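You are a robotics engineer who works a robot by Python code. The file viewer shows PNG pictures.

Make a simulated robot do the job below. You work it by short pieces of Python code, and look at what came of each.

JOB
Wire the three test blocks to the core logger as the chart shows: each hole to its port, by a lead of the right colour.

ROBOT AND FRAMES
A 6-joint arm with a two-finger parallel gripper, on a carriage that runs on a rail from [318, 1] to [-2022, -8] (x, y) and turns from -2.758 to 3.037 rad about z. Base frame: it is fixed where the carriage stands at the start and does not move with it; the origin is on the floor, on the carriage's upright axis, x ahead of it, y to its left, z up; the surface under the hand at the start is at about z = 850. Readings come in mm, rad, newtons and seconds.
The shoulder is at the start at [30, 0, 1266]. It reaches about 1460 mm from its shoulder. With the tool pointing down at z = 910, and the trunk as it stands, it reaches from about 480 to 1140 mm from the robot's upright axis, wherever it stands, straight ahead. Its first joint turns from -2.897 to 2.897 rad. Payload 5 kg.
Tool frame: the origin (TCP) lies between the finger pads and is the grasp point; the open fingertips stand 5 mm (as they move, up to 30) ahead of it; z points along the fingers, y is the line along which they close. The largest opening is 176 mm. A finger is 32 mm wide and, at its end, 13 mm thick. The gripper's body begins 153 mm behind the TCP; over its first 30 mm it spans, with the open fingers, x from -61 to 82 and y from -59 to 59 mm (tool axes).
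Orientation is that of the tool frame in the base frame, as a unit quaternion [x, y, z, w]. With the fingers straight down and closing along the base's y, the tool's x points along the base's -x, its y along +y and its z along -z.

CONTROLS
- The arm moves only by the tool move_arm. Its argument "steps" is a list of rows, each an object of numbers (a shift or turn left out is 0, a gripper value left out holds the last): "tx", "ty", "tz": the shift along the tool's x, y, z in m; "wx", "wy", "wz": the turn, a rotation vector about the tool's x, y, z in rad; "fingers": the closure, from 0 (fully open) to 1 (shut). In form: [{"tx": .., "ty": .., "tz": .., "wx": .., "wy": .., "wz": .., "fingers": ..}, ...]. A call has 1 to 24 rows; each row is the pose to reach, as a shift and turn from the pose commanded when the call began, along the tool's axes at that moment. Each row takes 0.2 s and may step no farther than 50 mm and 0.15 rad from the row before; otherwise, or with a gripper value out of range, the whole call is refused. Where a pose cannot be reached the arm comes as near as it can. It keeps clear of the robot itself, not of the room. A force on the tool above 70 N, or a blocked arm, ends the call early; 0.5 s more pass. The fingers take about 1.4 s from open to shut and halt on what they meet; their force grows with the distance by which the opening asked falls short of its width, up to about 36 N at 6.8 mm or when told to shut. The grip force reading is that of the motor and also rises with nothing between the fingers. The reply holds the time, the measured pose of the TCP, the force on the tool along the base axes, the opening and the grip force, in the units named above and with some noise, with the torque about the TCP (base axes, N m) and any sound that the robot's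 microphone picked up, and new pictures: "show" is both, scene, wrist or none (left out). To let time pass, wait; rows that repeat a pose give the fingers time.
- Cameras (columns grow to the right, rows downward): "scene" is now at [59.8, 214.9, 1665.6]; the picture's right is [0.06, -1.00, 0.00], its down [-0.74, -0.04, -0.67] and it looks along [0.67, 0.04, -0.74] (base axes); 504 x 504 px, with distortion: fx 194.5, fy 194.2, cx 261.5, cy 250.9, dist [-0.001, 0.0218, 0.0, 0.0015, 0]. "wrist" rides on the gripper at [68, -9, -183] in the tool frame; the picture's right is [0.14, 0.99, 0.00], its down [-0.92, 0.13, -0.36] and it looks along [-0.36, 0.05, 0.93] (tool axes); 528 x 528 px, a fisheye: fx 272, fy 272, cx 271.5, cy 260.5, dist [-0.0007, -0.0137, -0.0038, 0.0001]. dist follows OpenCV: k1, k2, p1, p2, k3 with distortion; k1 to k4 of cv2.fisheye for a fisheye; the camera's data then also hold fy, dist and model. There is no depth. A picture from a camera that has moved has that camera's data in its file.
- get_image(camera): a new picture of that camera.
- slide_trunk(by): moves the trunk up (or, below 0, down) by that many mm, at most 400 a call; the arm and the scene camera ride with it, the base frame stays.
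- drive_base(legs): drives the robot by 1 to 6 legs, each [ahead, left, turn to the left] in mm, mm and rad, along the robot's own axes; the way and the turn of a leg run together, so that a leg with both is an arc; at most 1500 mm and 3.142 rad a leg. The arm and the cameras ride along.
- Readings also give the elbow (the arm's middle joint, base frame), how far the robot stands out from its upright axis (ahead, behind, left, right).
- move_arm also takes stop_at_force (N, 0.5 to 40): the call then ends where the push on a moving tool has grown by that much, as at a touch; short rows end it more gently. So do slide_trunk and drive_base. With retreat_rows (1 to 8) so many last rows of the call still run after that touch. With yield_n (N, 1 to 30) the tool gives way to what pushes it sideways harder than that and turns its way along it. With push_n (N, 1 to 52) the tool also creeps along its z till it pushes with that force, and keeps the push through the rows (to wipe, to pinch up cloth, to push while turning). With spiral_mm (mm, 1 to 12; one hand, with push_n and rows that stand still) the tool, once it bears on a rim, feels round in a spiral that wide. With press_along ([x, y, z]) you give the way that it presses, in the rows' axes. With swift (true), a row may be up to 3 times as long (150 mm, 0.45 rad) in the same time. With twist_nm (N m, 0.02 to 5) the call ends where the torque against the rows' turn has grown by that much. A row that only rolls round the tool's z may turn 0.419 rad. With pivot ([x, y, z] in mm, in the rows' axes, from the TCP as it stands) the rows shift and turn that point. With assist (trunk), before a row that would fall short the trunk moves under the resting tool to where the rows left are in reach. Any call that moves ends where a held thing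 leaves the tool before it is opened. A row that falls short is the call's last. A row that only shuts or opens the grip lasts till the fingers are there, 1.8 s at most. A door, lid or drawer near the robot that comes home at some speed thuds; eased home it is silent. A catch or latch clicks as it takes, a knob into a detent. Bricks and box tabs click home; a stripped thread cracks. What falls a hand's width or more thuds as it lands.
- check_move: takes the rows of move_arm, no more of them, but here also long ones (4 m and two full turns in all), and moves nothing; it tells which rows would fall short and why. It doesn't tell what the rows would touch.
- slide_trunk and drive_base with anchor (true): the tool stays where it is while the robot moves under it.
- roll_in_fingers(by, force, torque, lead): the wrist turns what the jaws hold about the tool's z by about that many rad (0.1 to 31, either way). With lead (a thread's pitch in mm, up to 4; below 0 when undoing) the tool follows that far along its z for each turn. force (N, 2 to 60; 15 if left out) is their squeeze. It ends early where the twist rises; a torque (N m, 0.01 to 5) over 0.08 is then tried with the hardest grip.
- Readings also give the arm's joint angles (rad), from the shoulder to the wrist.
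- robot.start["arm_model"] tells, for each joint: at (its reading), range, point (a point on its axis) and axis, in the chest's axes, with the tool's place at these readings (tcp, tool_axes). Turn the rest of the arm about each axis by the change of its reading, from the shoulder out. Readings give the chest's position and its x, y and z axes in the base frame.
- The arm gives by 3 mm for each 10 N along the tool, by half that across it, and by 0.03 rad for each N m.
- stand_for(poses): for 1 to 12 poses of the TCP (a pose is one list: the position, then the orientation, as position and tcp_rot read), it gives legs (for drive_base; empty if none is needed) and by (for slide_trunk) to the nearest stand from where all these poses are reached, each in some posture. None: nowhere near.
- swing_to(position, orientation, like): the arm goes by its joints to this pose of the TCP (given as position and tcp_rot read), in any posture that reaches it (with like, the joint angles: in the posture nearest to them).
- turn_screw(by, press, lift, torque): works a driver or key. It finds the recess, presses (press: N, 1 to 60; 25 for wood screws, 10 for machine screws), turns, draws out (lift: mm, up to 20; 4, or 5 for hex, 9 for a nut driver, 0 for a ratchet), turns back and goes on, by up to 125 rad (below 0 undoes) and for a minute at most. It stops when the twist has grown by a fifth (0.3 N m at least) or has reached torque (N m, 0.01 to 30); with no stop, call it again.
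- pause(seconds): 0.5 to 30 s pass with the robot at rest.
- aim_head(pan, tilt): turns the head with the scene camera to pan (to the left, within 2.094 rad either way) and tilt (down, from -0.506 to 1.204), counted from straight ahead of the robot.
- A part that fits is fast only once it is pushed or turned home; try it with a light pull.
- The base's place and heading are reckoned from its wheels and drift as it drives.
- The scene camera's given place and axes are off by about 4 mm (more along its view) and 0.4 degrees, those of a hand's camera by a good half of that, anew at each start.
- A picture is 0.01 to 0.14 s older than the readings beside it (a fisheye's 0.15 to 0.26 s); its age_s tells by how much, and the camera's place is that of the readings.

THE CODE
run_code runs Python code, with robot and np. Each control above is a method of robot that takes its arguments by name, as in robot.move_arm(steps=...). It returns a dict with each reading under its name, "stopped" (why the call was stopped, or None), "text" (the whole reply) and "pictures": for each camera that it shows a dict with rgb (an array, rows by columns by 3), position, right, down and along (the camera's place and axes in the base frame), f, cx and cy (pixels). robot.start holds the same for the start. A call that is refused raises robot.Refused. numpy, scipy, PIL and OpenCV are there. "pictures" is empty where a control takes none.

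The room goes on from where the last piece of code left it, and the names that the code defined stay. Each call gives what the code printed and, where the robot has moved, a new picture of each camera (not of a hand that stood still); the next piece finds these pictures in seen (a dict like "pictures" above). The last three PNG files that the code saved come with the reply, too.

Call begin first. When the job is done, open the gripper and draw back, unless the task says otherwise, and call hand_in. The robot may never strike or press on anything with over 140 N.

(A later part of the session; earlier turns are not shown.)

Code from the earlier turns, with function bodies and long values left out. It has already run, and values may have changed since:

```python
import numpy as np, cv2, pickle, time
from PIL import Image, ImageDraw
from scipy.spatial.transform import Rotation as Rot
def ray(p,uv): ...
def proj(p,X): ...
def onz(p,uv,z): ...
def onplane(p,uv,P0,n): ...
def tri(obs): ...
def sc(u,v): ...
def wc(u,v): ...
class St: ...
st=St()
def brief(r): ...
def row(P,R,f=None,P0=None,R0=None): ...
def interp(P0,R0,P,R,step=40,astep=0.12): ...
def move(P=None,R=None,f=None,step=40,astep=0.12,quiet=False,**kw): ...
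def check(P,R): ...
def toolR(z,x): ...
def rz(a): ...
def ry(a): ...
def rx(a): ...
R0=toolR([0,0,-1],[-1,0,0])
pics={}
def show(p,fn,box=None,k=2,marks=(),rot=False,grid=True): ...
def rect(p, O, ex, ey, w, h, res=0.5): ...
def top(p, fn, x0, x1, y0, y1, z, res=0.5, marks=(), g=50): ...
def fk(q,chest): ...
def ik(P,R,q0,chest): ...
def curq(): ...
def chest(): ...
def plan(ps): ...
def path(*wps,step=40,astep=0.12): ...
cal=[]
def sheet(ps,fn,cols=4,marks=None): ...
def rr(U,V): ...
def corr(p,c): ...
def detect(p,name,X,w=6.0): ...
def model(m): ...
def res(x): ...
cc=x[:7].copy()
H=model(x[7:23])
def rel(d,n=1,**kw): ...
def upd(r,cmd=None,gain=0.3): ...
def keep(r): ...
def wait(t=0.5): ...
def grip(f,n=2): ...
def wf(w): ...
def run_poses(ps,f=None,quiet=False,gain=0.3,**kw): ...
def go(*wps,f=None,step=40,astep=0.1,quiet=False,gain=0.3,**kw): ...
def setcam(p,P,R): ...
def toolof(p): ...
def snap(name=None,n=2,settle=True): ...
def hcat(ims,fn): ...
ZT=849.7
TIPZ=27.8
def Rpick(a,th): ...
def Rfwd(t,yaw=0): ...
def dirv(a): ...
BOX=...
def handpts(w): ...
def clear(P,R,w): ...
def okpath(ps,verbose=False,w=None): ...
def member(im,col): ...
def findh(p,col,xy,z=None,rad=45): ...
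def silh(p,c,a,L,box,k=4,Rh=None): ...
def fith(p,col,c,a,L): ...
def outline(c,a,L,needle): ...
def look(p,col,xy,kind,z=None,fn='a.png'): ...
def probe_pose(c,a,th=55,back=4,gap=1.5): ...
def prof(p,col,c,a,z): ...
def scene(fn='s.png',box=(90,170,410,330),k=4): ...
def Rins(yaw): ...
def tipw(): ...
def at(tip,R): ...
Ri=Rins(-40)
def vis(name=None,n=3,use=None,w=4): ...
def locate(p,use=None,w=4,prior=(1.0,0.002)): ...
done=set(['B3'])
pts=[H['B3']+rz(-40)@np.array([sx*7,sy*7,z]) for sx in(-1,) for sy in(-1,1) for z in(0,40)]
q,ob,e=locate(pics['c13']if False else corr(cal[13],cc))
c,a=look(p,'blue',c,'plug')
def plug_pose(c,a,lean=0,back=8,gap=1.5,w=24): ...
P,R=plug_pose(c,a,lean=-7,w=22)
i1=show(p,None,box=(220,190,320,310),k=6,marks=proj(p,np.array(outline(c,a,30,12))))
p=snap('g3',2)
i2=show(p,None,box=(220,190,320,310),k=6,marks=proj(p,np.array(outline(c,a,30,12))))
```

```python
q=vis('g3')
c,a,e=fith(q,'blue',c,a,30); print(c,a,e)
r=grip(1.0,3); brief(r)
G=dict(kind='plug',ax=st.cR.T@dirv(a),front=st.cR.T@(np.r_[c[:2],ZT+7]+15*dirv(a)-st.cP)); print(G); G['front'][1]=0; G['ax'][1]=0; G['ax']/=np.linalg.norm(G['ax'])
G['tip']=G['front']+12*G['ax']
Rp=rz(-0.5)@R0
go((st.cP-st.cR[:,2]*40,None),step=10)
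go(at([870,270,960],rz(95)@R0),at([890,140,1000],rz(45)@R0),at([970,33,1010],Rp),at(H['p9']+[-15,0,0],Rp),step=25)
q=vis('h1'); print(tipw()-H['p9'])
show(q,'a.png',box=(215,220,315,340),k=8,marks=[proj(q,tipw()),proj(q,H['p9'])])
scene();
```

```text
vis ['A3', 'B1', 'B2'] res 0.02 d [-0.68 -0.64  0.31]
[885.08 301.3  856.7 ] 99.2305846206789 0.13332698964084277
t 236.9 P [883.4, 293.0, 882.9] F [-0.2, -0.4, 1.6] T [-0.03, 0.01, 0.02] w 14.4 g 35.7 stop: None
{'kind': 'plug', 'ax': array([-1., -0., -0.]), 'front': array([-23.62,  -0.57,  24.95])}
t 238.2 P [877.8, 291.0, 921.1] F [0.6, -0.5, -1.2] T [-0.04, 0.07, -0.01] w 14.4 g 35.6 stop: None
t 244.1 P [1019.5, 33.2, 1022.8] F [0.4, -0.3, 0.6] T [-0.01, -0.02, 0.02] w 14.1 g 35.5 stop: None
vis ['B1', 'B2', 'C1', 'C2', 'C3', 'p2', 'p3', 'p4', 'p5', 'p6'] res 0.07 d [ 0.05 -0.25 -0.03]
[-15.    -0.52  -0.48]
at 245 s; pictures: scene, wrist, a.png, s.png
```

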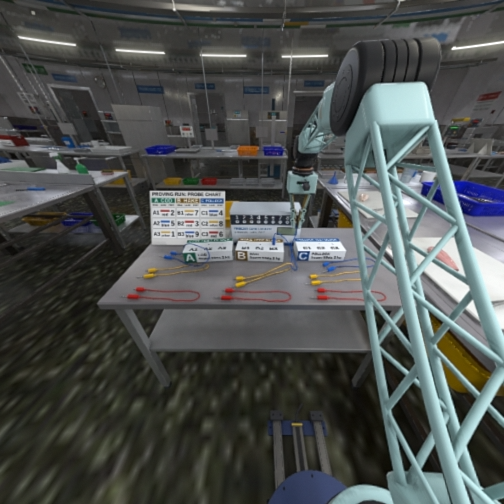

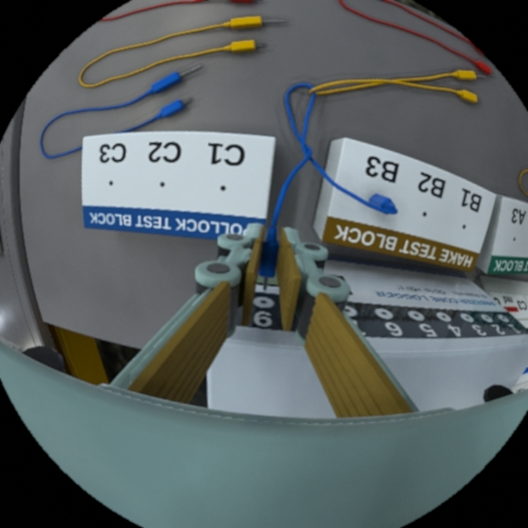

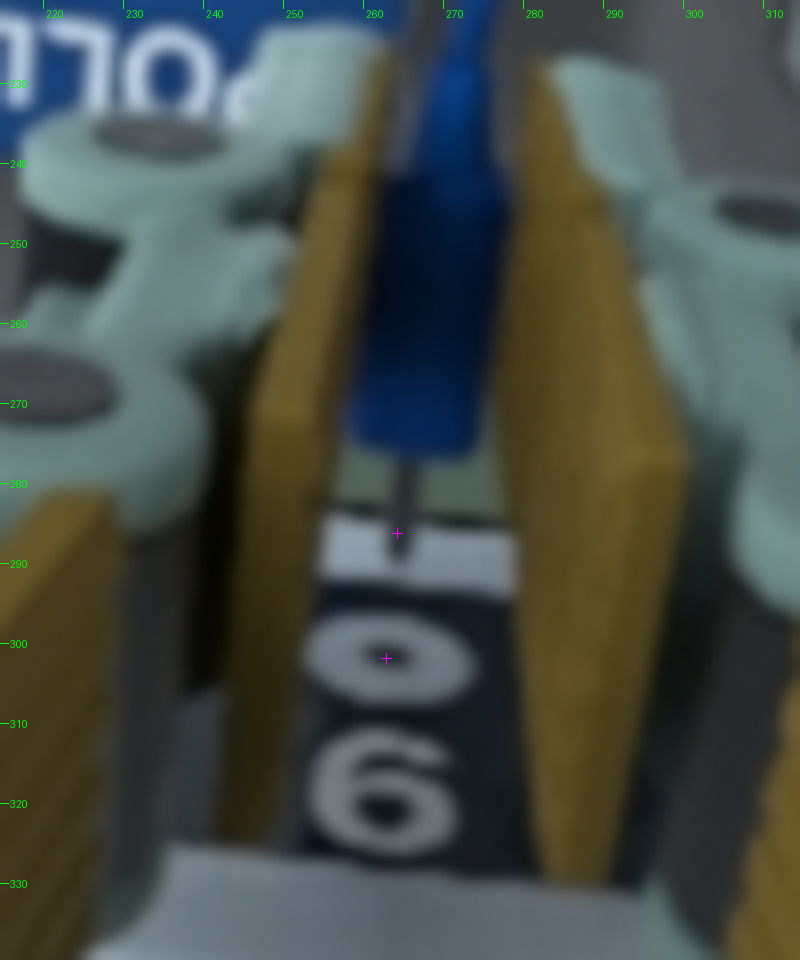

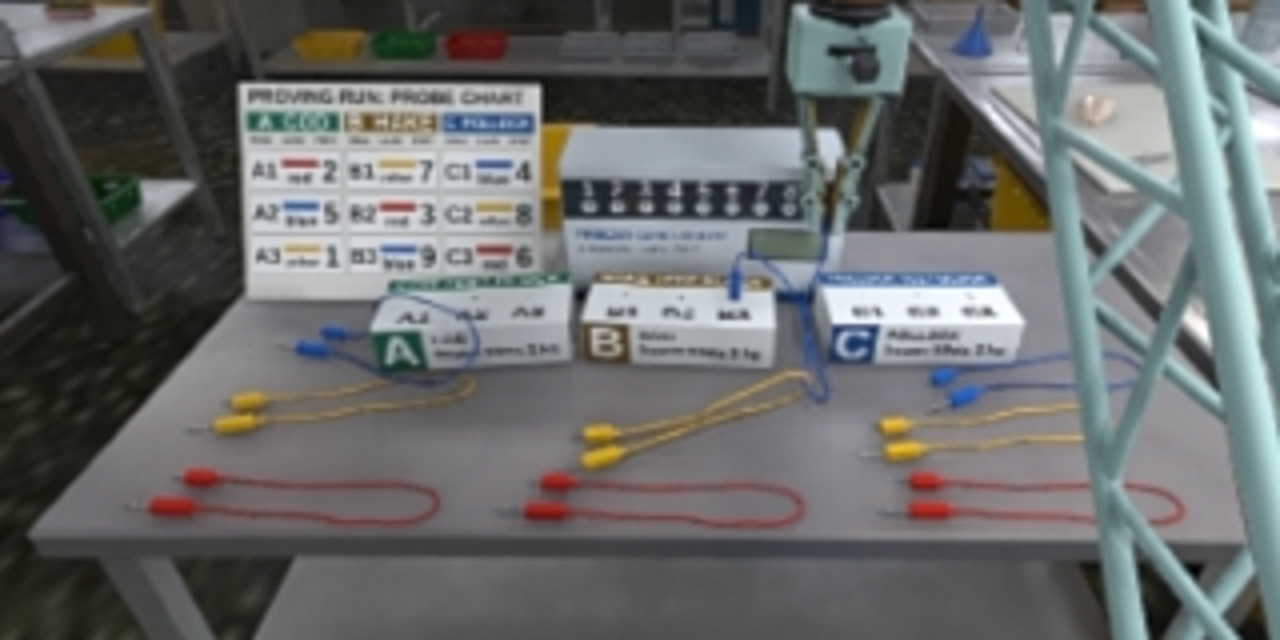

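```python
def tooluv(p,uv,n,d):
    # point on the pixel's ray with n.X=d, in the tool frame
    q=setcam(p,np.zeros(3),np.eye(3)); return onplane(q,uv,np.array(n,float)*d,n)
t=tooluv(q,(264.3,290.3),[0,0,1],G['front'][2]-0.4); print(t,G['front'])
G['tip']=t
go(at(H['p9']+[-4,0,0],Rp),step=4,gain=0)
q=vis('h2'); print(tipw()-H['p9'])
i1=show(q,None,box=(240,265,290,315),k=12,marks=[proj(q,tipw()),proj(q,H['p9'])])
r=move(*at(H['p9']+[5,0,0],Rp),step=1.5,stop_at_force=4,gain=0)
r=wait(0.6); brief(r)
q=vis('h3'); print(tipw()-H['p9'])
i2=show(q,None,box=(240,265,290,315),k=12,marks=[proj(q,tipw()),proj(q,H['p9'])])
hcat([i1,i2],'a.png')
```

```text
[-39.3    0.5   24.55] [-23.62   0.    24.95]
t 245.4 P [1027.1, 33.5, 1024.3] F [0.3, 0.9, -0.2] T [0.0, -0.01, -0.02] w 14.1 g 35.7 stop: None
vis ['B1', 'B2', 'C1', 'C2', 'C3', 'p2', 'p3', 'p4', 'p5', 'p6'] res 0.07 d [-0.43 -0.03 -0.18]
[-4.42 -0.13 -0.17]
STOP/SHORT err 0.9 0.005
t 247.9 P [1035.4, 33.0, 1023.3] F [0.1, 1.8, 0.3] T [0.0, -0.01, 0.03] w 14.1 g 35.7 stop: stopped in row 7: the force on the tool changed by as much as was asked; the commanded pose now lies on the row's line, as far along as the tool got
t 248.5 P [1035.4, 32.8, 1023.3] F [-0.7, 2.2, 0.6] T [0.06, -0.02, 0.1] w 14.1 g 35.3 stop: None
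vis ['B1', 'B2', 'C1', 'C2', 'C3', 'p3', 'p4', 'p5', 'p6', 'p7'] res 0.12 d [-1.21  0.07  0.28]
[ 3.13 -0.05 -0.48]
at 249 s; pictures: scene, wrist, a.png
```

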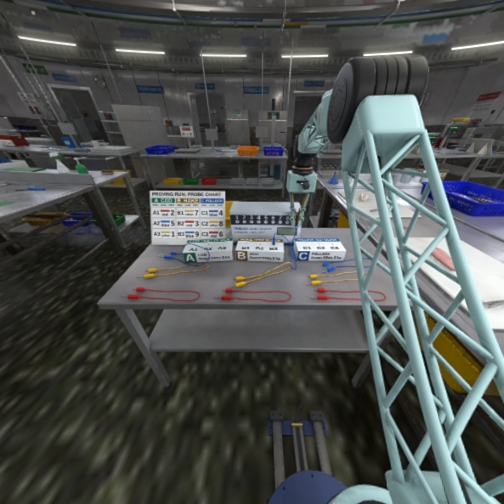

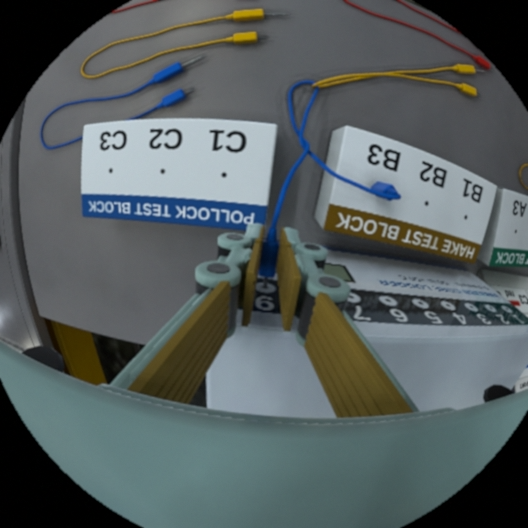

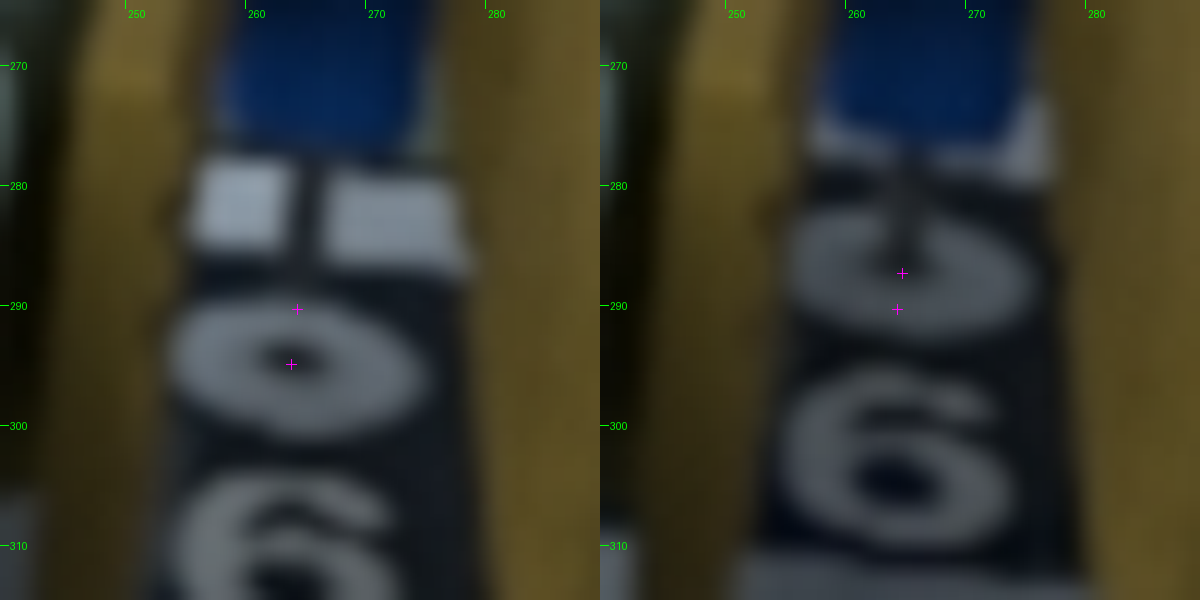

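```python
done.add('p9')
def sounds(r): return [l for l in r['text'].split('\n') if any(k in l.lower() for k in('sound','hear','click','thud','microph'))]
for d in(6,9,12,14,16,18,20,22):
    r=move(*at(H['p9']+[d,0.3,-0.2],Rp),step=1.5,stop_at_force=14,gain=0,quiet=True); ok=st.ok; s1=sounds(r)
    r=wait(0.6); print(d,ok,r['contact_force'],r['ft_torque'],r['position'],s1,sounds(r))
    if not ok or r['contact_force'][0]<-13: break
q=vis('h4'); print(tipw()-H['p9'])
show(q,'a.png',box=(230,235,310,315),k=10,marks=[proj(q,H['p9'])])
```

```text
6 True [-3.0, 1.5, 0.1] [0.04, 0.09, 0.01] [1035.8, 34.9, 1023.1] [] []
9 True [-2.7, 0.4, -0.3] [0.01, 0.06, 0.03] [1039.2, 33.2, 1023.6] [] []
12 True [-6.7, 0.9, -1.5] [0.02, 0.26, -0.03] [1040.8, 33.7, 1024.3] [] []
14 True [-7.4, -0.3, -0.1] [0.01, 0.22, -0.02] [1043.0, 33.8, 1024.3] [] []
16 True [-7.1, -1.4, -0.4] [0.01, 0.19, 0.0] [1043.7, 34.9, 1023.7] ['heard: snap'] []
18 True [-9.2, -0.1, -2.4] [-0.01, 0.34, -0.01] [1045.6, 34.0, 1024.3] [] []
20 True [-14.7, 0.7, -1.3] [-0.02, 0.41, -0.01] [1045.7, 34.0, 1024.3] [] []
vis rejected
vis ['B1', 'B2', 'C1', 'C2', 'C3'] res 0.01 d [-6.26  0.19  0.89]
[20.   0.3 -0.2]
at 259 s; pictures: scene, wrist, a.png
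```

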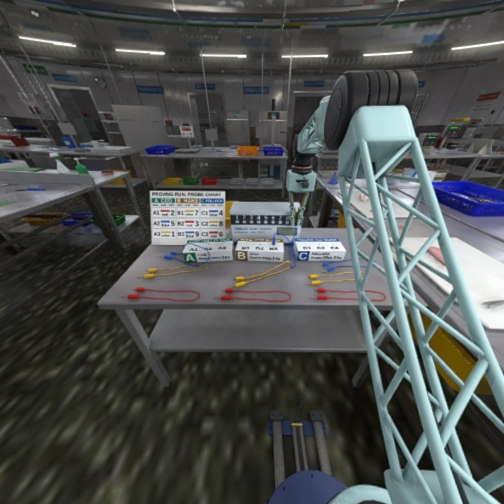

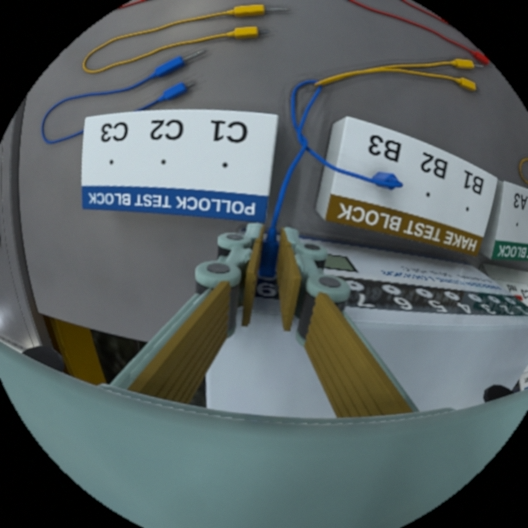

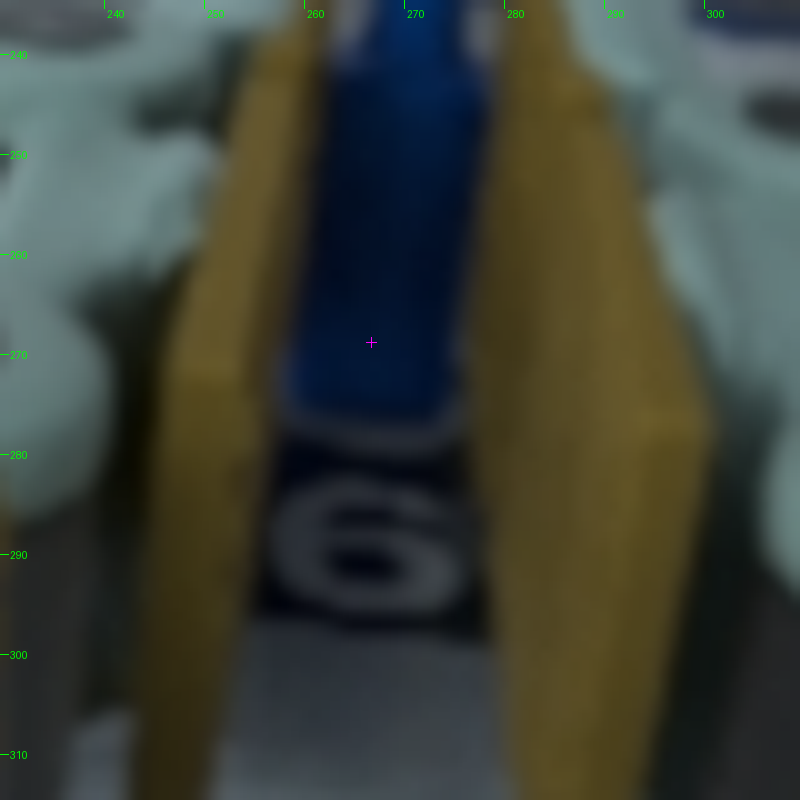

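```python
for d in(15,13.5,12.3):
    r=move(*at(H['p9']+[d,0.3,-0.2],Rp),step=2,gain=0,quiet=True); s1=sounds(r)
    r=wait(0.6); print(d,r['contact_force'],r['position'],s1)
r=move(*at(H['p9']+[16,0.3,-0.2],Rp),step=2,gain=0,quiet=True); r=wait(0.6); print(r['contact_force'],r['position'],sounds(r))
grip(wf(26),2); brief(wait(0.5))
go((st.cP+[-3,0,45],None),step=10)
q=vis('h5'); i1=show(q,'a.png',box=(210,200,330,320),k=7,marks=proj(q,np.array([H['p9']+[x,y,7] for x in(0,-30) for y in(-7,7)])))
go((st.cP+[-60,0,30],None),([860,230,1080],R0)); grip(wf(140))
p=snap('v1',2); show(p,'b.png',rot=True)
```

```text
15 [0.6, -0.5, -2.9] [1045.4, 34.1, 1024.0] []
13.5 [7.2, -2.4, -2.8] [1045.1, 34.4, 1023.9] []
12.3 [6.4, -1.2, -3.6] [1044.1, 35.0, 1024.0] []
[-4.8, -0.6, -2.9] [1044.4, 35.0, 1024.4] []
t 265.3 P [1044.3, 35.0, 1024.4] F [0.8, -0.1, 0.2] T [-0.01, 0.02, -0.03] w 25.9 g 0.1 stop: None
t 266.8 P [1043.5, 32.6, 1068.3] F [-0.4, -0.2, -0.5] T [0.0, -0.02, 0.03] w 25.9 g 0.2 stop: None
vis ['B1', 'B2', 'C1', 'C2', 'C3', 'p5', 'p6', 'p7'] res 0.11 d [-0.36  0.68 -0.11]
t 269.4 P [858.1, 228.7, 1082.4] F [0.3, 0.6, -0.2] T [-0.05, -0.03, -0.04] w 25.9 g 0.1 stop: None
at 272 s; pictures: scene, wrist, a.png, b.png
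```

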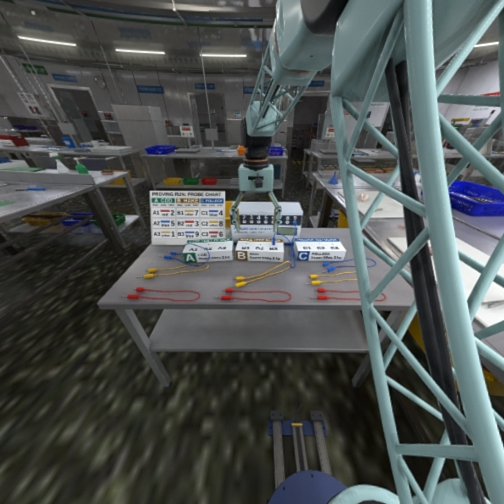

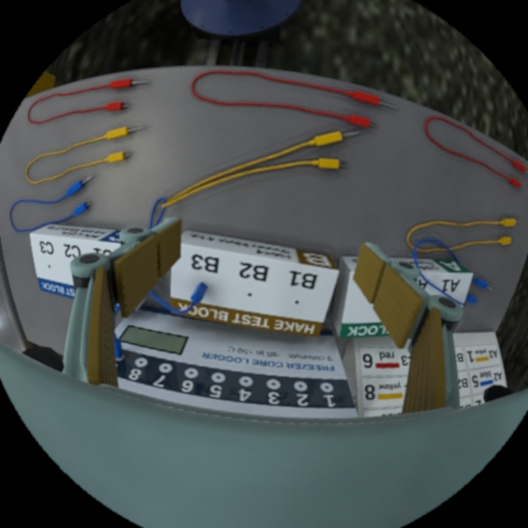

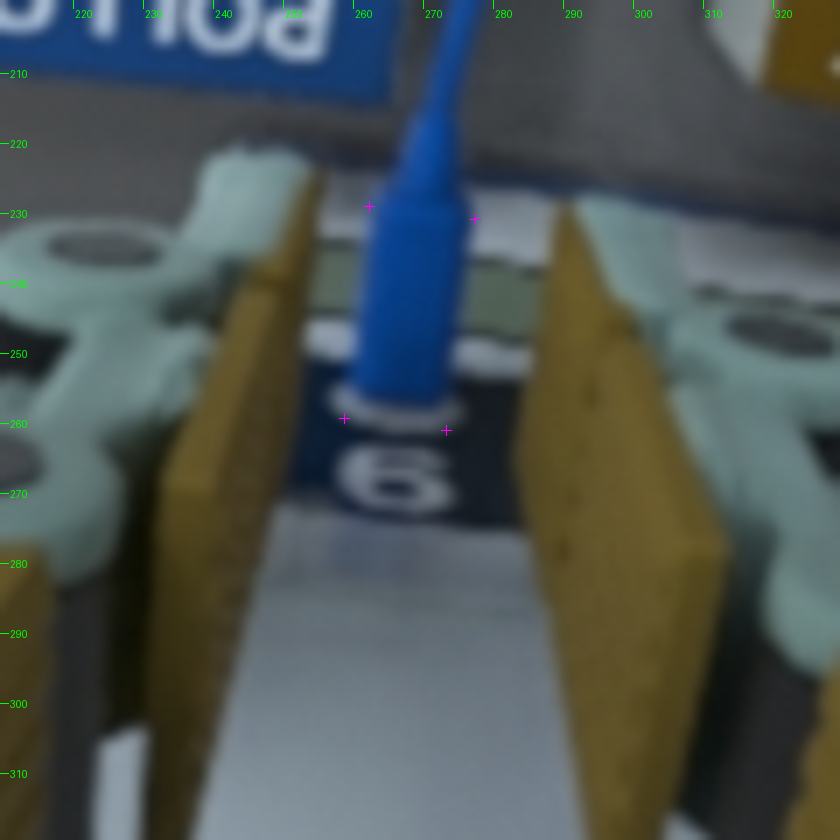

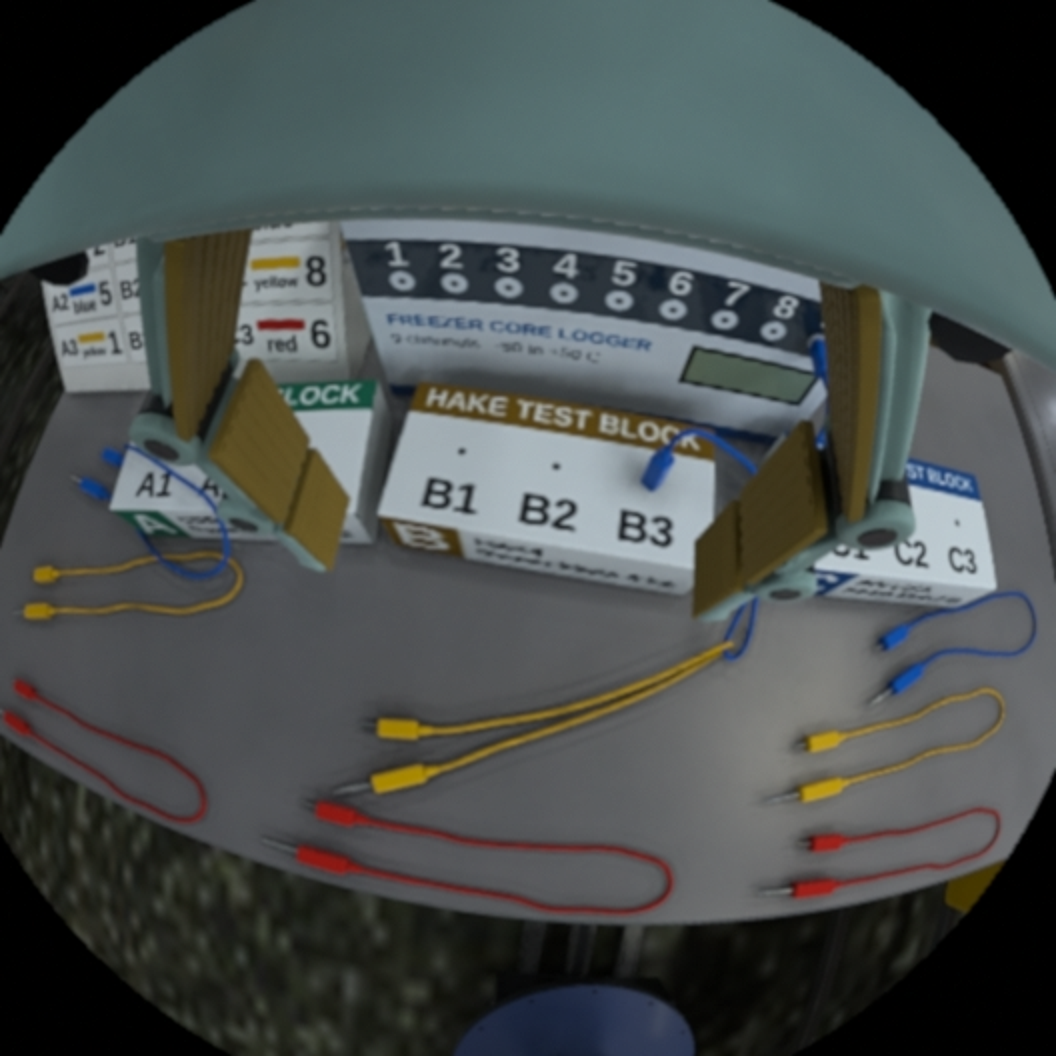

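```python
def push(dirn,Fmax,stepmm=1.3,nmax=10):
    dirn=np.array(dirn,float); tot=0
    for k in range(nmax):
        r=move(st.cP+dirn*stepmm,step=2,stop_at_force=14,gain=0,quiet=True); ok=st.ok; s1=sounds(r); tot+=stepmm
        r=wait(0.6); F=np.array(r['contact_force']); print('  push',round(tot,1),F,r['position'],s1+sounds(r))
        if -F@dirn>Fmax: break
    return -F@dirn
def ease(dirn,F,k):
    move(st.cP-np.array(dirn,float)*(F-3)*k,step=2,gain=0,quiet=True); r=wait(0.6); print('  eased',r['contact_force'],sounds(r))
Pg,_=at(H['p9']+[12.5,0.3,0],Rp)
go((Pg+[-30,0,70],Rp),f=wf(26)); go((Pg+[0,0,35],Rp)); q=vis()
go((Pg,Rp),step=4,stop_at_force=4,gain=0)
brief(grip(1.0,3))
F=push([1,0,0],13); ease([1,0,0],F,0.25)
grip(wf(26),2); upd(wait(0.5))
go((st.cP+[-3,0,45],Rp),step=10)
q=vis('h5'); i1=show(q,'a.png',box=(210,200,330,320),k=7,marks=proj(q,np.array([H['p9']+[x,y,7] for x in(0,-30) for y in(-7,7)])))
```

```text
t 273.5 P [1014.6, 33.0, 1092.0] F [-0.1, 0.1, 0.1] T [-0.02, 0.04, -0.01] w 25.7 g 0.2 stop: None
t 274.4 P [1044.4, 33.8, 1056.6] F [0.6, 0.2, 0.2] T [0.0, -0.04, -0.01] w 25.7 g 0.0 stop: None
vis ['B1', 'B2', 'C1', 'C2', 'C3', 'p5', 'p6', 'p7'] res 0.07 d [ 0.94 -0.3  -1.19]
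t 277.2 P [1041.8, 35.8, 1026.3] F [0.1, 0.3, 0.1] T [-0.02, -0.03, 0.01] w 25.7 g 0.1 stop: None
t 278.3 P [1041.9, 35.6, 1026.1] F [-0.2, -1.1, -0.3] T [0.0, 0.04, -0.02] w 14.0 g 36.4 stop: None
  push 1.3 [-6.8  0.2  1.3] [1042.0, 35.5, 1026.3] []
  push 2.6 [-6.4 -1.4 -0.3] [1043.0, 34.2, 1026.7] []
  push 3.9 [-9.  -0.9 -0.3] [1043.2, 33.6, 1027.0] []
  push 5.2 [-12.7  -2.7   0.2] [1043.2, 33.7, 1027.1] []
  push 6.5 [-17.2  -3.4  -0.3] [1043.3, 33.8, 1027.2] []
  eased [-5.4, -2.7, -0.5] []
t 288.0 P [1041.2, 33.1, 1071.0] F [-0.7, -0.2, 0.2] T [0.0, -0.02, -0.01] w 26.0 g 0.1 stop: None
vis ['B1', 'B2', 'C1', 'C2', 'C3', 'p5', 'p6'] res 0.05 d [ 1.52  0.39 -1.12]
at 289 s; pictures: scene, wrist, a.png
```

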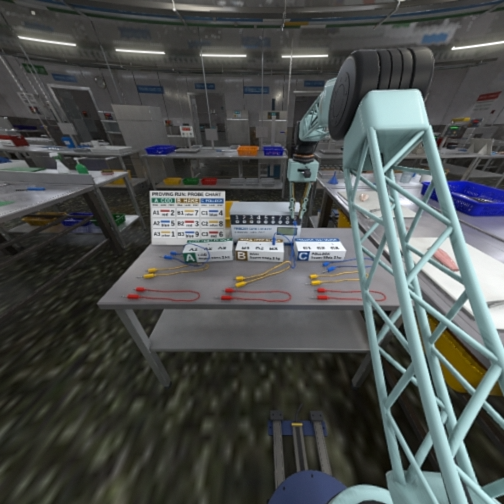

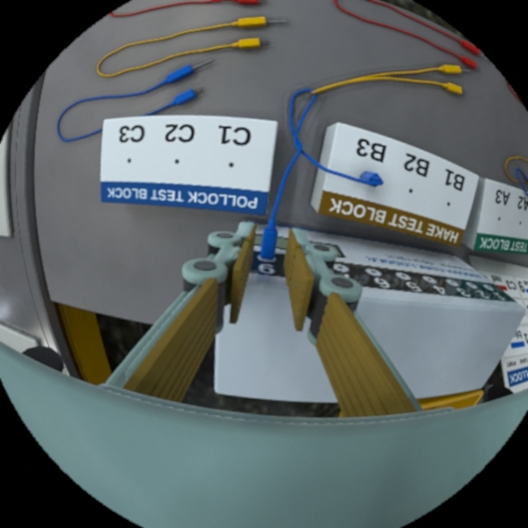

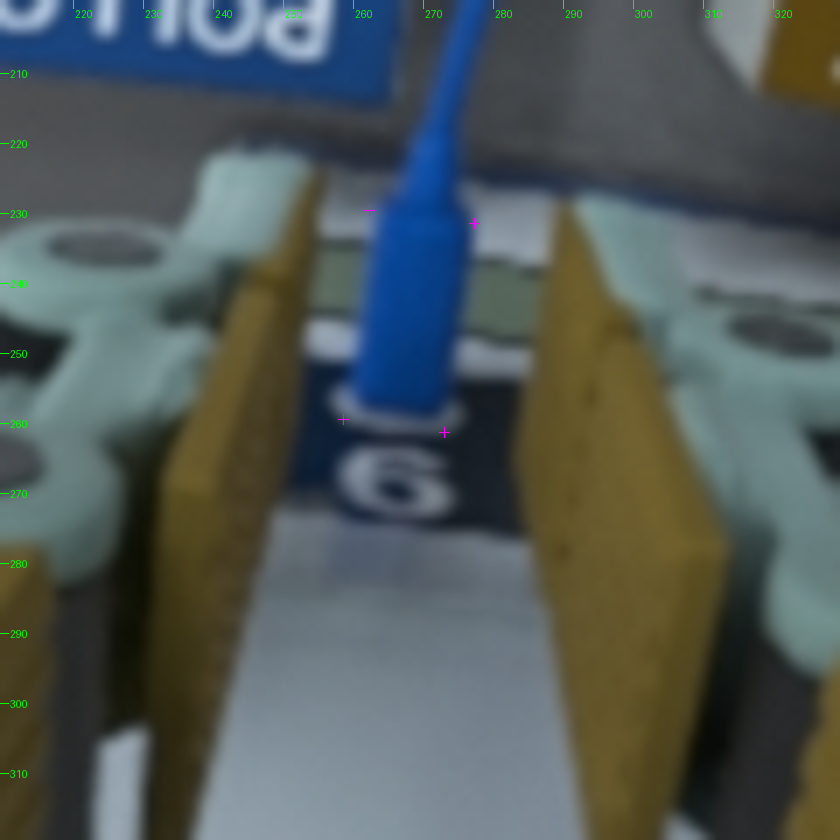

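```python
lib8=r'''
def pre_probe(col,xy,p0,th=55,via=(),w=70,h=70,fn='a.png'):
    c,a=look(p0,col,xy,'probe',fn=None)
    P,R=probe_pose(c,a,th); print('clear',{k:round(float(v),1) for k,v in clear(P,R,26).items() if v<40})
    grip(wf(w))
    go(*via,(P+[0,0,h],R))
    p=snap('g1',3); c,a=look(p,col,c,'probe',fn=fn)
    return c,a
def take_probe(col,c,a,th=55,back=4,w=25,lift=(0,0,40)):
    global G
    P,R=probe_pose(c,a,th,back)
    grip(wf(w))
    go((P+[0,0,20],R),quiet=True,gain=0.2)
    p=snap('g2',2); c,a,e=fith(p,col,c,a,40); print('refit',c,a,e)
    P,R=probe_pose(c,a,th,back)
    r=move(P,R,step=3,stop_at_force=4,gain=0)
    if not st.ok: raise RuntimeError('touched on the way down')
    brief(grip(1.0,3))
    G=dict(kind='probe',col=col,ax=st.cR.T@dirv(a),front=st.cR.T@(np.r_[c[:2],c[2]-0.2]+20*dirv(a)-st.cP)); G['front'][1]=0; G['ax'][1]=0; G['ax']/=np.linalg.norm(G['ax'])
    G['tip']=G['front']+35*G['ax']; print(G)
    p=snap('g4',2); i1=held(p)
    go((st.cP+lift,None),step=10)
    p=snap('g5',2); hcat([i1,held(p)],'a.png')
def held(p,k=6,extra=()):
    P,R=toolof(p); box=(230,185,310,295) if G['kind']=='probe' else (225,215,305,325)
    return show(p,None,box=box,k=k,marks=[proj(p,P+R@G['tip']),proj(p,P+R@G['front'])]+[proj(p,x) for x in extra])
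def needle(p,s0=16,s1=31):
    P,R=toolof(p); res=0.2
    im=rect(p,P+R@(G['front']+[0,-6,0]),R@G['ax'],R[:,1],42,12,res).astype(float).mean(2)
    ys=np.arange(im.shape[0])*res-6; o=[]
    for s in np.arange(s0,s1,1.5):
        g=im[:,int(s/res):int((s+1.5)/res)].mean(1); bg=np.linspace(g[:6].mean(),g[-6:].mean(),len(g)); d=np.clip(bg-g-0.25*(bg-g).max(),0,None)
        o.append((s,(d*ys).sum()/d.sum(),(bg-g).max()))
    o=np.array(o); y=np.median(o[-5:,1])
    j=int((y+6)/res); g=im[j-3:j+4].mean(0); bg=(im[:5].mean(0)+im[-5:].mean(0))/2; d=bg-g; ref=np.median(d[int(24/res):int(30/res)])
    i=int(28/res)
    while i<len(d)-1 and d[i]>0.3*ref: i+=1
    return y,i*res,o
def over_hole(h,yaw,via=(),up=16):
    global Ri
    Ri=Rins(yaw)
    go(*via,at(H[h]+[0,0,up],Ri),step=25,astep=0.08)
    q=vis('h1'); y,L,o=needle(q); print('needle y %.2f len %.1f'%(y,L),o[:,1],o[:,2].round())
    held(q,8,[H[h]]).save('a.png'); return y,L
def insert_probe(h,y=0,L=35,Fmax=12):
    G['tip']=G['front']+L*G['ax']+[0,y,0]
    go(at(H[h]+[0,0,7],Ri),step=5,gain=0,quiet=True)
    done.add(h); q=vis('h2'); print('tip-hole',tipw()-H[h]); i1=held(q,6,[H[h]])
    move(*at(H[h]+[0,0,-8],Ri),step=1.5,stop_at_force=4,gain=0,quiet=True); ok=st.ok
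    r=wait(0.6); q=vis('h3'); print('tip-hole',tipw()-H[h],r['contact_force']); i2=held(q,6,[H[h]])
    hcat([i1,i2],'a.png')
    if (tipw()-H[h])[2]>-3.5: done.discard(h); raise RuntimeError('not in')
    seat_probe(h,Fmax,[i1,i2])
def seat_probe(h,Fmax=12,ims=()):
    T=tipw(); T[:2]=0.5*(T[:2]+H[h][:2]); T[2]=H[h][2]-34
    move(*at(T,Ri),step=2,stop_at_force=14,gain=0,quiet=True)
    if not st.ok: raise RuntimeError('stuck')
    F=push([0,0,-1],Fmax)
    p=snap('h4'); q,ob,e=locate(p); P,R=toolof(q); dep=P+R@G['tip']-H[h]; print('seated tip-hole',dep,len(ob))
    hcat(list(ims)+[held(q,6,[H[h]])],'a.png')
    if dep[2]>-33: raise RuntimeError('not seated')
    ease([0,0,-1],F,0.3)
def leave_probe(w=30,d=50):
    grip(wf(w),2); R=st.cR; upd(wait(0.5))
    go((st.cP-R[:,2]*d,R),step=10,stop_at_force=5,quiet=True)
    go((st.cP-R[:,2]*30+[0,0,30],R),quiet=True)
def overview(P,R=None,name='v1',fn='b.png',w=150):
    go((P,R0 if R is None else R),quiet=True); grip(wf(w))
    p=snap(name,2); show(p,fn,rot=True); return p
def pre_plug(col,xy,p0,lean=0,via=(),w=60,h=80,fn='a.png',z=None):
    c,a=look(p0,col,xy,'plug',z=z,fn=None)
    P,R=plug_pose(c,a,lean); print('clear',{k:round(float(v),1) for k,v in clear(P,R,24).items() if v<40})
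    grip(wf(w))
    go(*via,(P+[0,0,h],R))
    p=snap('g1',3); c,a=look(p,col,c,'plug',z=z,fn=fn)
    return c,a
def take_plug(col,c,a,lean=0,back=8,w=24,lift=40):
    global G
    P,R=plug_pose(c,a,lean,back,w=w)
    grip(wf(w))
    go((P-R[:,2]*50,R),quiet=True,gain=0.2); go((P-R[:,2]*20,R),quiet=True,gain=0.2,step=8,stop_at_force=4)
    p=snap('g2',2); c,a,e=fith(p,col,c,a,30); print('refit',c,a,e)
    P,R=plug_pose(c,a,lean,back,w=w)
    r=move(P,R,step=3,stop_at_force=4,gain=0)
    if not st.ok: raise RuntimeError('touched on the way down')
    q=vis('g3'); c,a,e=fith(q,col,c,a,30)
    brief(grip(1.0,3))
    G=dict(kind='plug',col=col,ax=np.array([-1.,0,0]),front=st.cR.T@(c+15*dirv(a)-st.cP)); print(G['front']); G['front'][1]=0.4; G['front'][2]-=0.3
    G['tip']=G['front']+15.7*G['ax']
    p=snap('g4',2); i1=held(p)
    go((st.cP-R[:,2]*lift,None),step=10)
    p=snap('g5',2); hcat([i1,held(p)],'a.png')
def before_port(h,via=(),d=15):
    go(*via,at(H[h]+[-d,0,0],Rp),step=25)
    q=vis('h1'); print('tip-port',tipw()-H[h]); held(q,8,[H[h]]).save('a.png')
def insert_plug(h,Fmax=13,dz=0,dy=0):
    T=H[h]+[0,dy,dz]
    go(at(T+[-5,0,0],Rp),step=4,gain=0,quiet=True,stop_at_force=5)
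    done.add(h); q=vis('h2'); print('tip-port',tipw()-H[h]); i1=held(q,6,[H[h]])
    move(*at(T+[6,0,0],Rp),step=1.5,stop_at_force=5,gain=0,quiet=True)
    r=wait(0.6); q=vis('h3'); print('tip-port',tipw()-H[h],r['contact_force']); i2=held(q,6,[H[h]])
    hcat([i1,i2],'a.png')
    if (tipw()-H[h])[0]<2.0: done.discard(h); raise RuntimeError('not in')
    seat_plug(h,Fmax,[i1,i2])
def seat_plug(h,Fmax=13,ims=()):
    T=tipw(); T[0]=H[h][0]+13
    r=move(*at(T,Rp),step=1.5,stop_at_force=14,gain=0,quiet=True); print(sounds(r))
    if not st.ok: raise RuntimeError('stuck')
    F=push([1,0,0],Fmax)
    p=snap('h4'); q,ob,e=locate(p,w=7); P,R=toolof(q); dep=P+R@G['tip']-H[h]; print('seated tip-port',dep,len(ob),'by reading',st.P+st.cR@G['tip']-H[h])
    hcat(list(ims)+[held(q,6,[H[h]])],'a.png')
    if max(dep[0],(st.P+st.cR@G['tip']-H[h])[0])<12.3: raise RuntimeError('not seated')
    ease([1,0,0],F,0.25)
def leave_plug(h,w=24,fn='c.png'):
    grip(wf(w),2); upd(wait(0.5))
    go((st.cP+[-2,0,45],Rp),step=8,stop_at_force=5,quiet=True)
    q=vis('h5'); show(q,fn,box=(190,190,350,310),k=5,marks=proj(q,np.array([H[h]+[x,y,7] for x in(0,-30) for y in(-7,7)])))
    go((st.cP+[-20,0,30],Rp),quiet=True)
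'''
open('lib8.py','w').write(lib8); exec(lib8)
go((st.cP+[-20,0,30],Rp),([850,200,1080],R0))
p=overview([770,250,1000],fn=None); top(p,'b.png',640,1000,0,420,857,res=0.5)
xy=onz(p,proj(p,[755,310,857]),857)
c,a=pre_probe('yellow',(755,305),p,via=[([790,300,1030],rz(-70)@R0)])
```

```text
t 290.4 P [850.8, 203.1, 1081.2] F [0.1, -0.2, 0.5] T [0.05, 0.04, 0.0] w 26.0 g 0.0 stop: None
handle [748.4  296.11 856.7 ] 114.0 len 46.7 -> fit [748.01 296.55 856.7 ] 114.2 err 0.114
clear {'B': 38.7, 'table': 1.8}
t 300.3 P [757.2, 280.7, 950.3] F [-0.7, -0.6, 0.6] T [0.01, 0.0, 0.02] w 70.7 g 0.1 stop: None
handle [748.64 298.42 856.7 ] 114.6 len 49.3 -> fit [748.85 297.62 856.7 ] 115.1 err 0.149
at 301 s; pictures: scene, wrist, b.png, a.png
```

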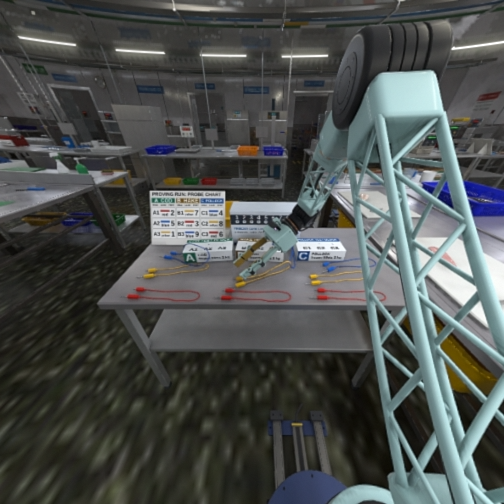

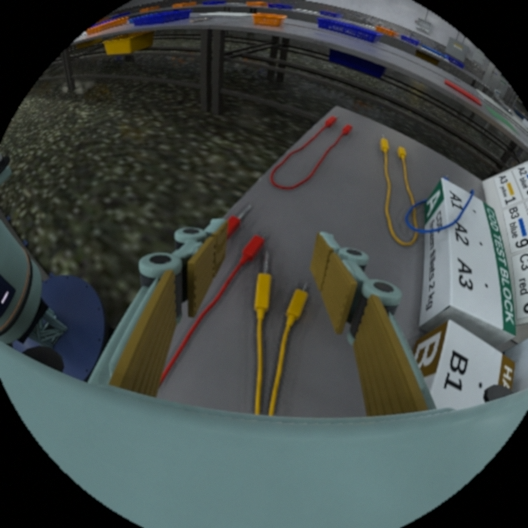

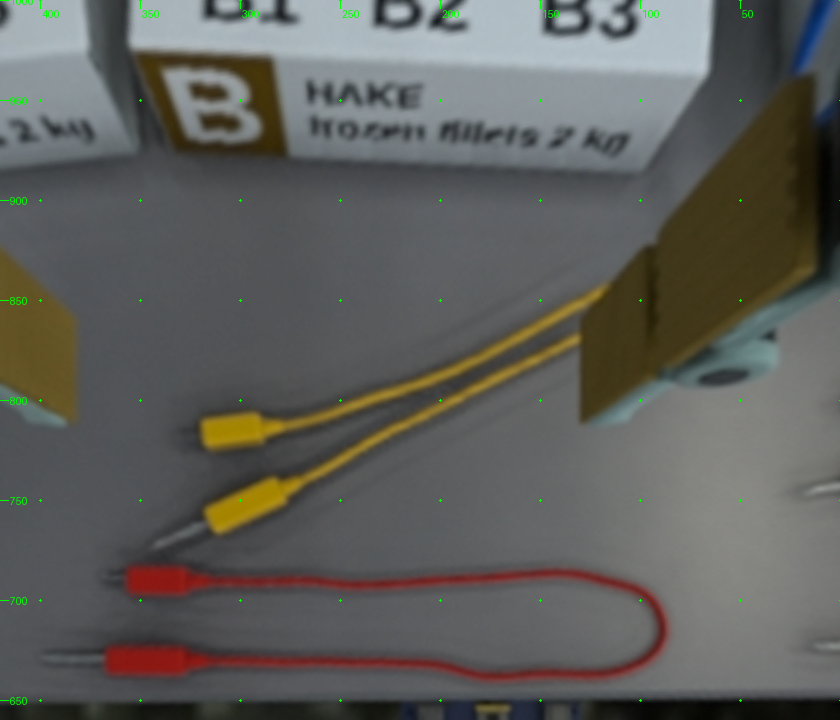

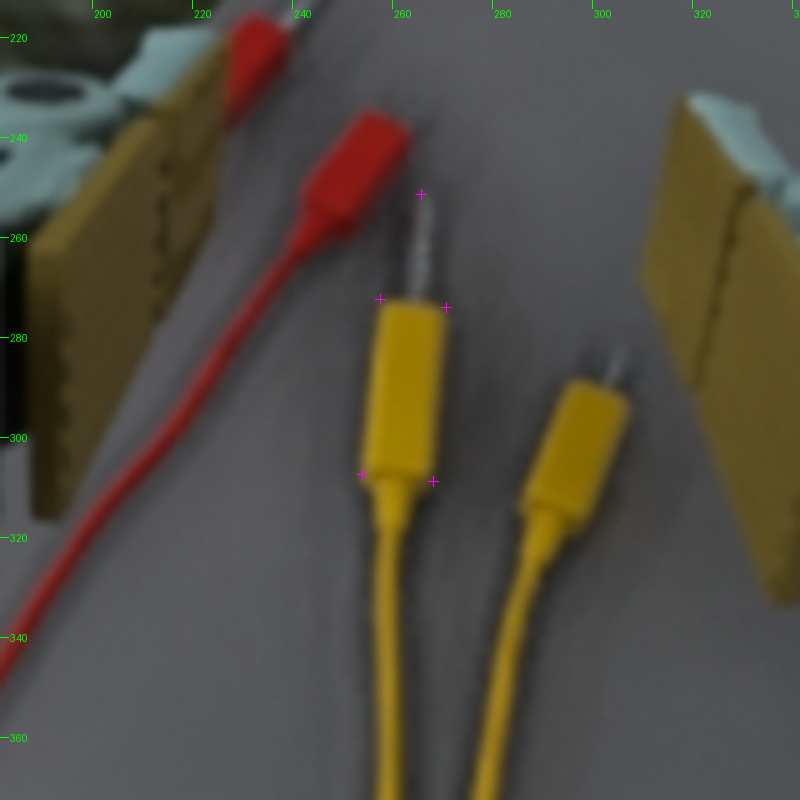

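```python
take_probe('yellow',c,a)
Image.open('a.png').save('b.png')
y,L=over_hole('B1',-35,via=[at([800,280,950],Rpick(100,35)),at([880,270,965],rz(-65)@R0),at([940,275,960],Rins(-35))])
scene();
```

```text
refit [747.46 299.2  856.7 ] 115.04961339520821 0.15416455303929824
t 305.3 P [753.9, 283.2, 881.2] F [1.2, 0.1, -0.1] T [0.0, -0.01, 0.01] w 25.2 g 0.0 stop: None
t 306.5 P [753.8, 283.3, 881.0] F [-0.3, 0.4, 0.2] T [0.02, 0.01, 0.02] w 13.7 g 35.7 stop: None
{'kind': 'probe', 'col': 'yellow', 'ax': array([0.57, 0.  , 0.82]), 'front': array([ 2.11,  0.  , 44.42]), 'tip': array([22.18,  0.  , 73.09])}
t 308.3 P [754.4, 282.7, 919.9] F [-0.2, 0.5, -0.5] T [0.0, 0.0, 0.01] w 13.7 g 35.5 stop: None
t 315.4 P [966.6, 298.5, 1002.8] F [0.4, -0.5, -0.8] T [-0.03, -0.01, 0.01] w 13.7 g 35.8 stop: None
vis ['A3', 'B1', 'B2', 'p1'] res 0.03 d [0.45 0.22 0.34]
needle y -0.05 len 34.6 [-3.62 -1.22  0.95  3.57  4.43  5.51 -0.09 -0.05 -0.03 -0.07] [22. 31. 23. 18.  9.  8. 29. 42. 45. 42.]
at 316 s; pictures: scene, wrist, b.png, a.png, s.png
```

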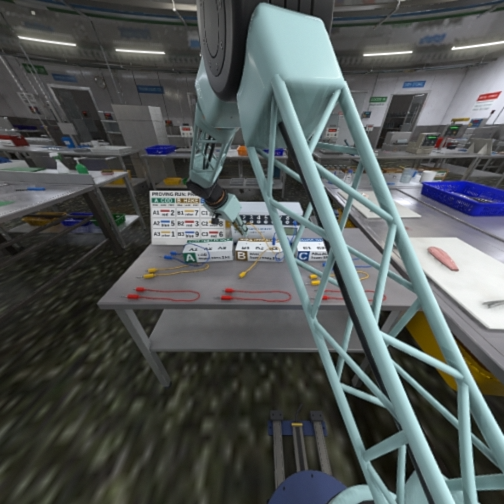

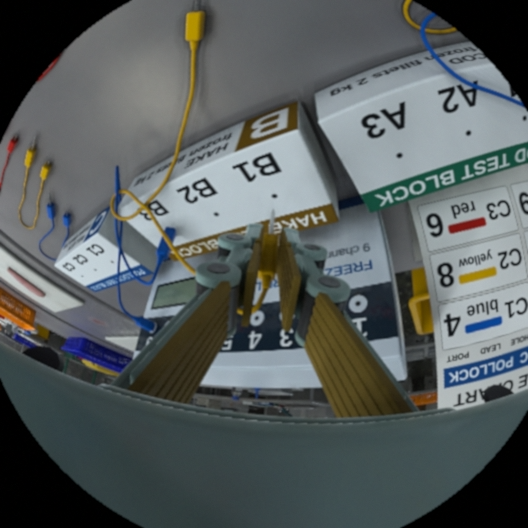

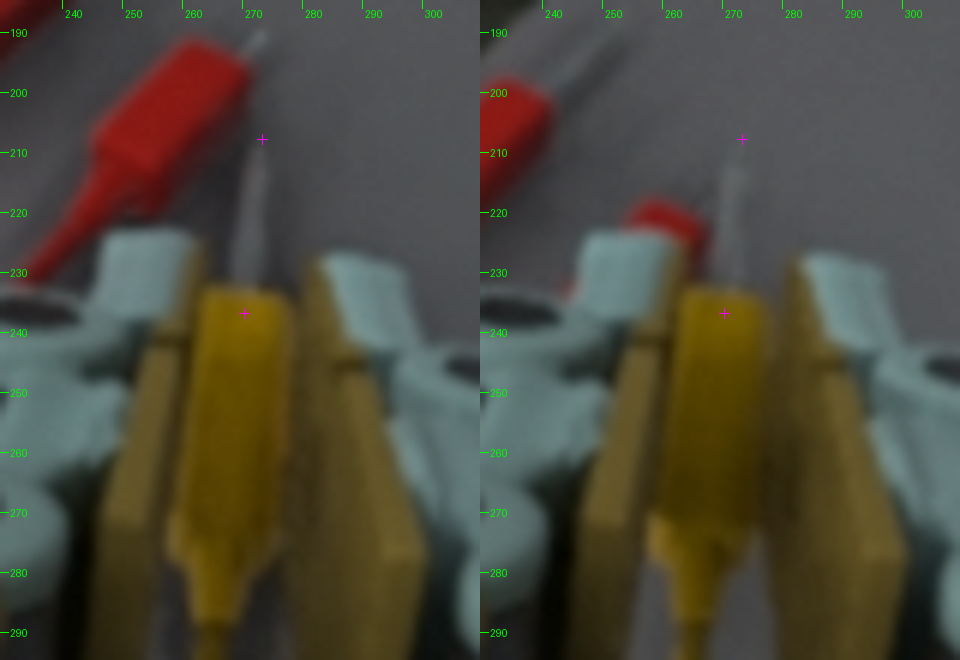

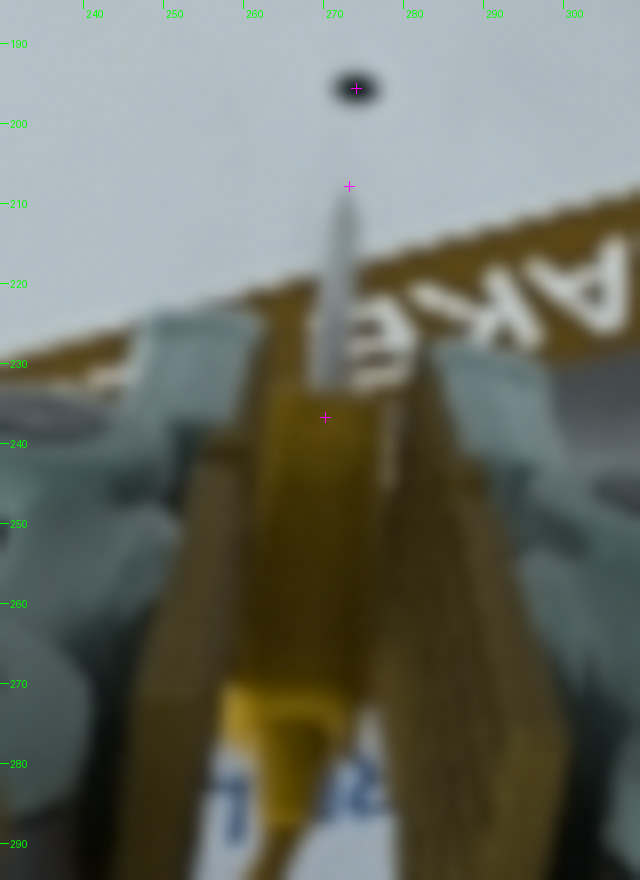

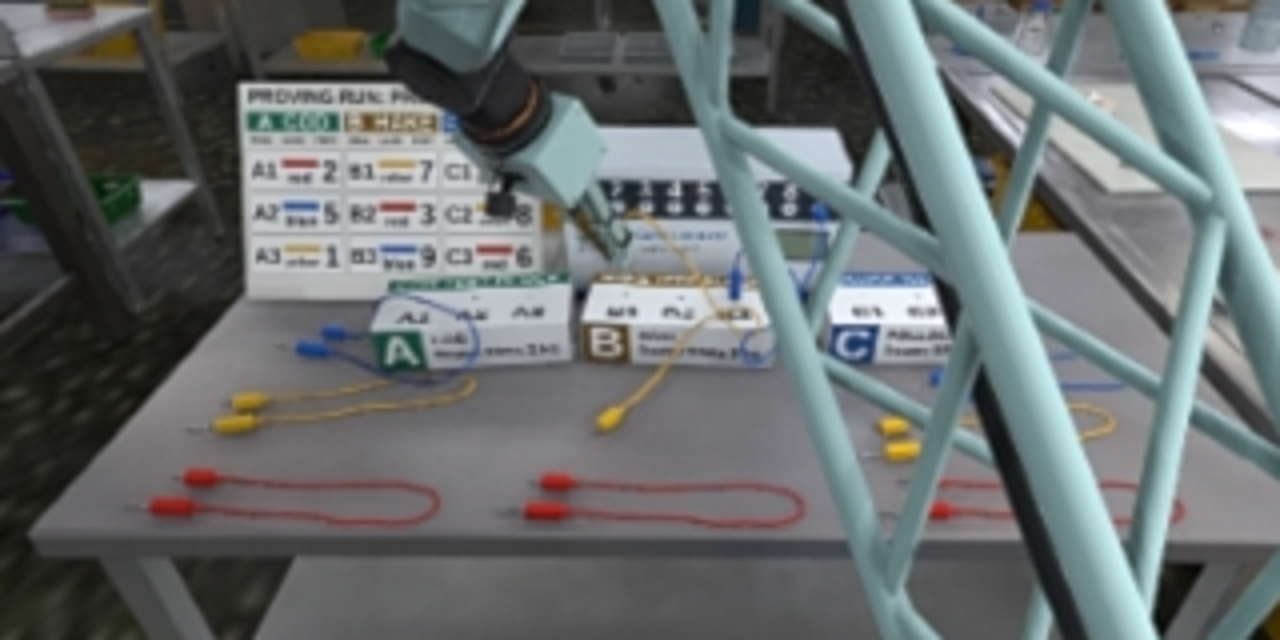

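```python
insert_probe('B1',y,34.8)
leave_probe()
p=overview([850,230,1060],via=None) if False else overview([850,230,1060])
scene();
```

```text
vis ['A3', 'B2', 'p1', 'p4'] res 0.02 d [-0.41 -0.22 -0.54]
tip-hole [-0.42  0.04  6.41]
vis ['A3', 'B2', 'p4'] res 0.02 d [-0.32 -0.02  0.74]
tip-hole [-0.23 -0.17 -7.2 ] [-0.4, 1.9, 0.7]
  push 1.3 [-1.4  2.7  4.3] [966.0, 299.3, 953.7] []
  push 2.6 [-1.8  3.1  6.8] [966.1, 299.5, 953.0] ['heard: snap']
  push 3.9 [-1.5  1.8  7.3] [964.8, 299.0, 952.4] []
  push 5.2 [ 0.9  1.1 10.5] [964.7, 299.0, 952.3] []
  push 6.5 [ 0.5  1.4 15.1] [964.5, 299.0, 952.2] []
seated tip-hole [ -0.52  -0.02 -34.45] 4
  eased [0.3, 1.2, 6.2] []
at 342 s; pictures: scene, wrist, a.png, b.png, s.png
```

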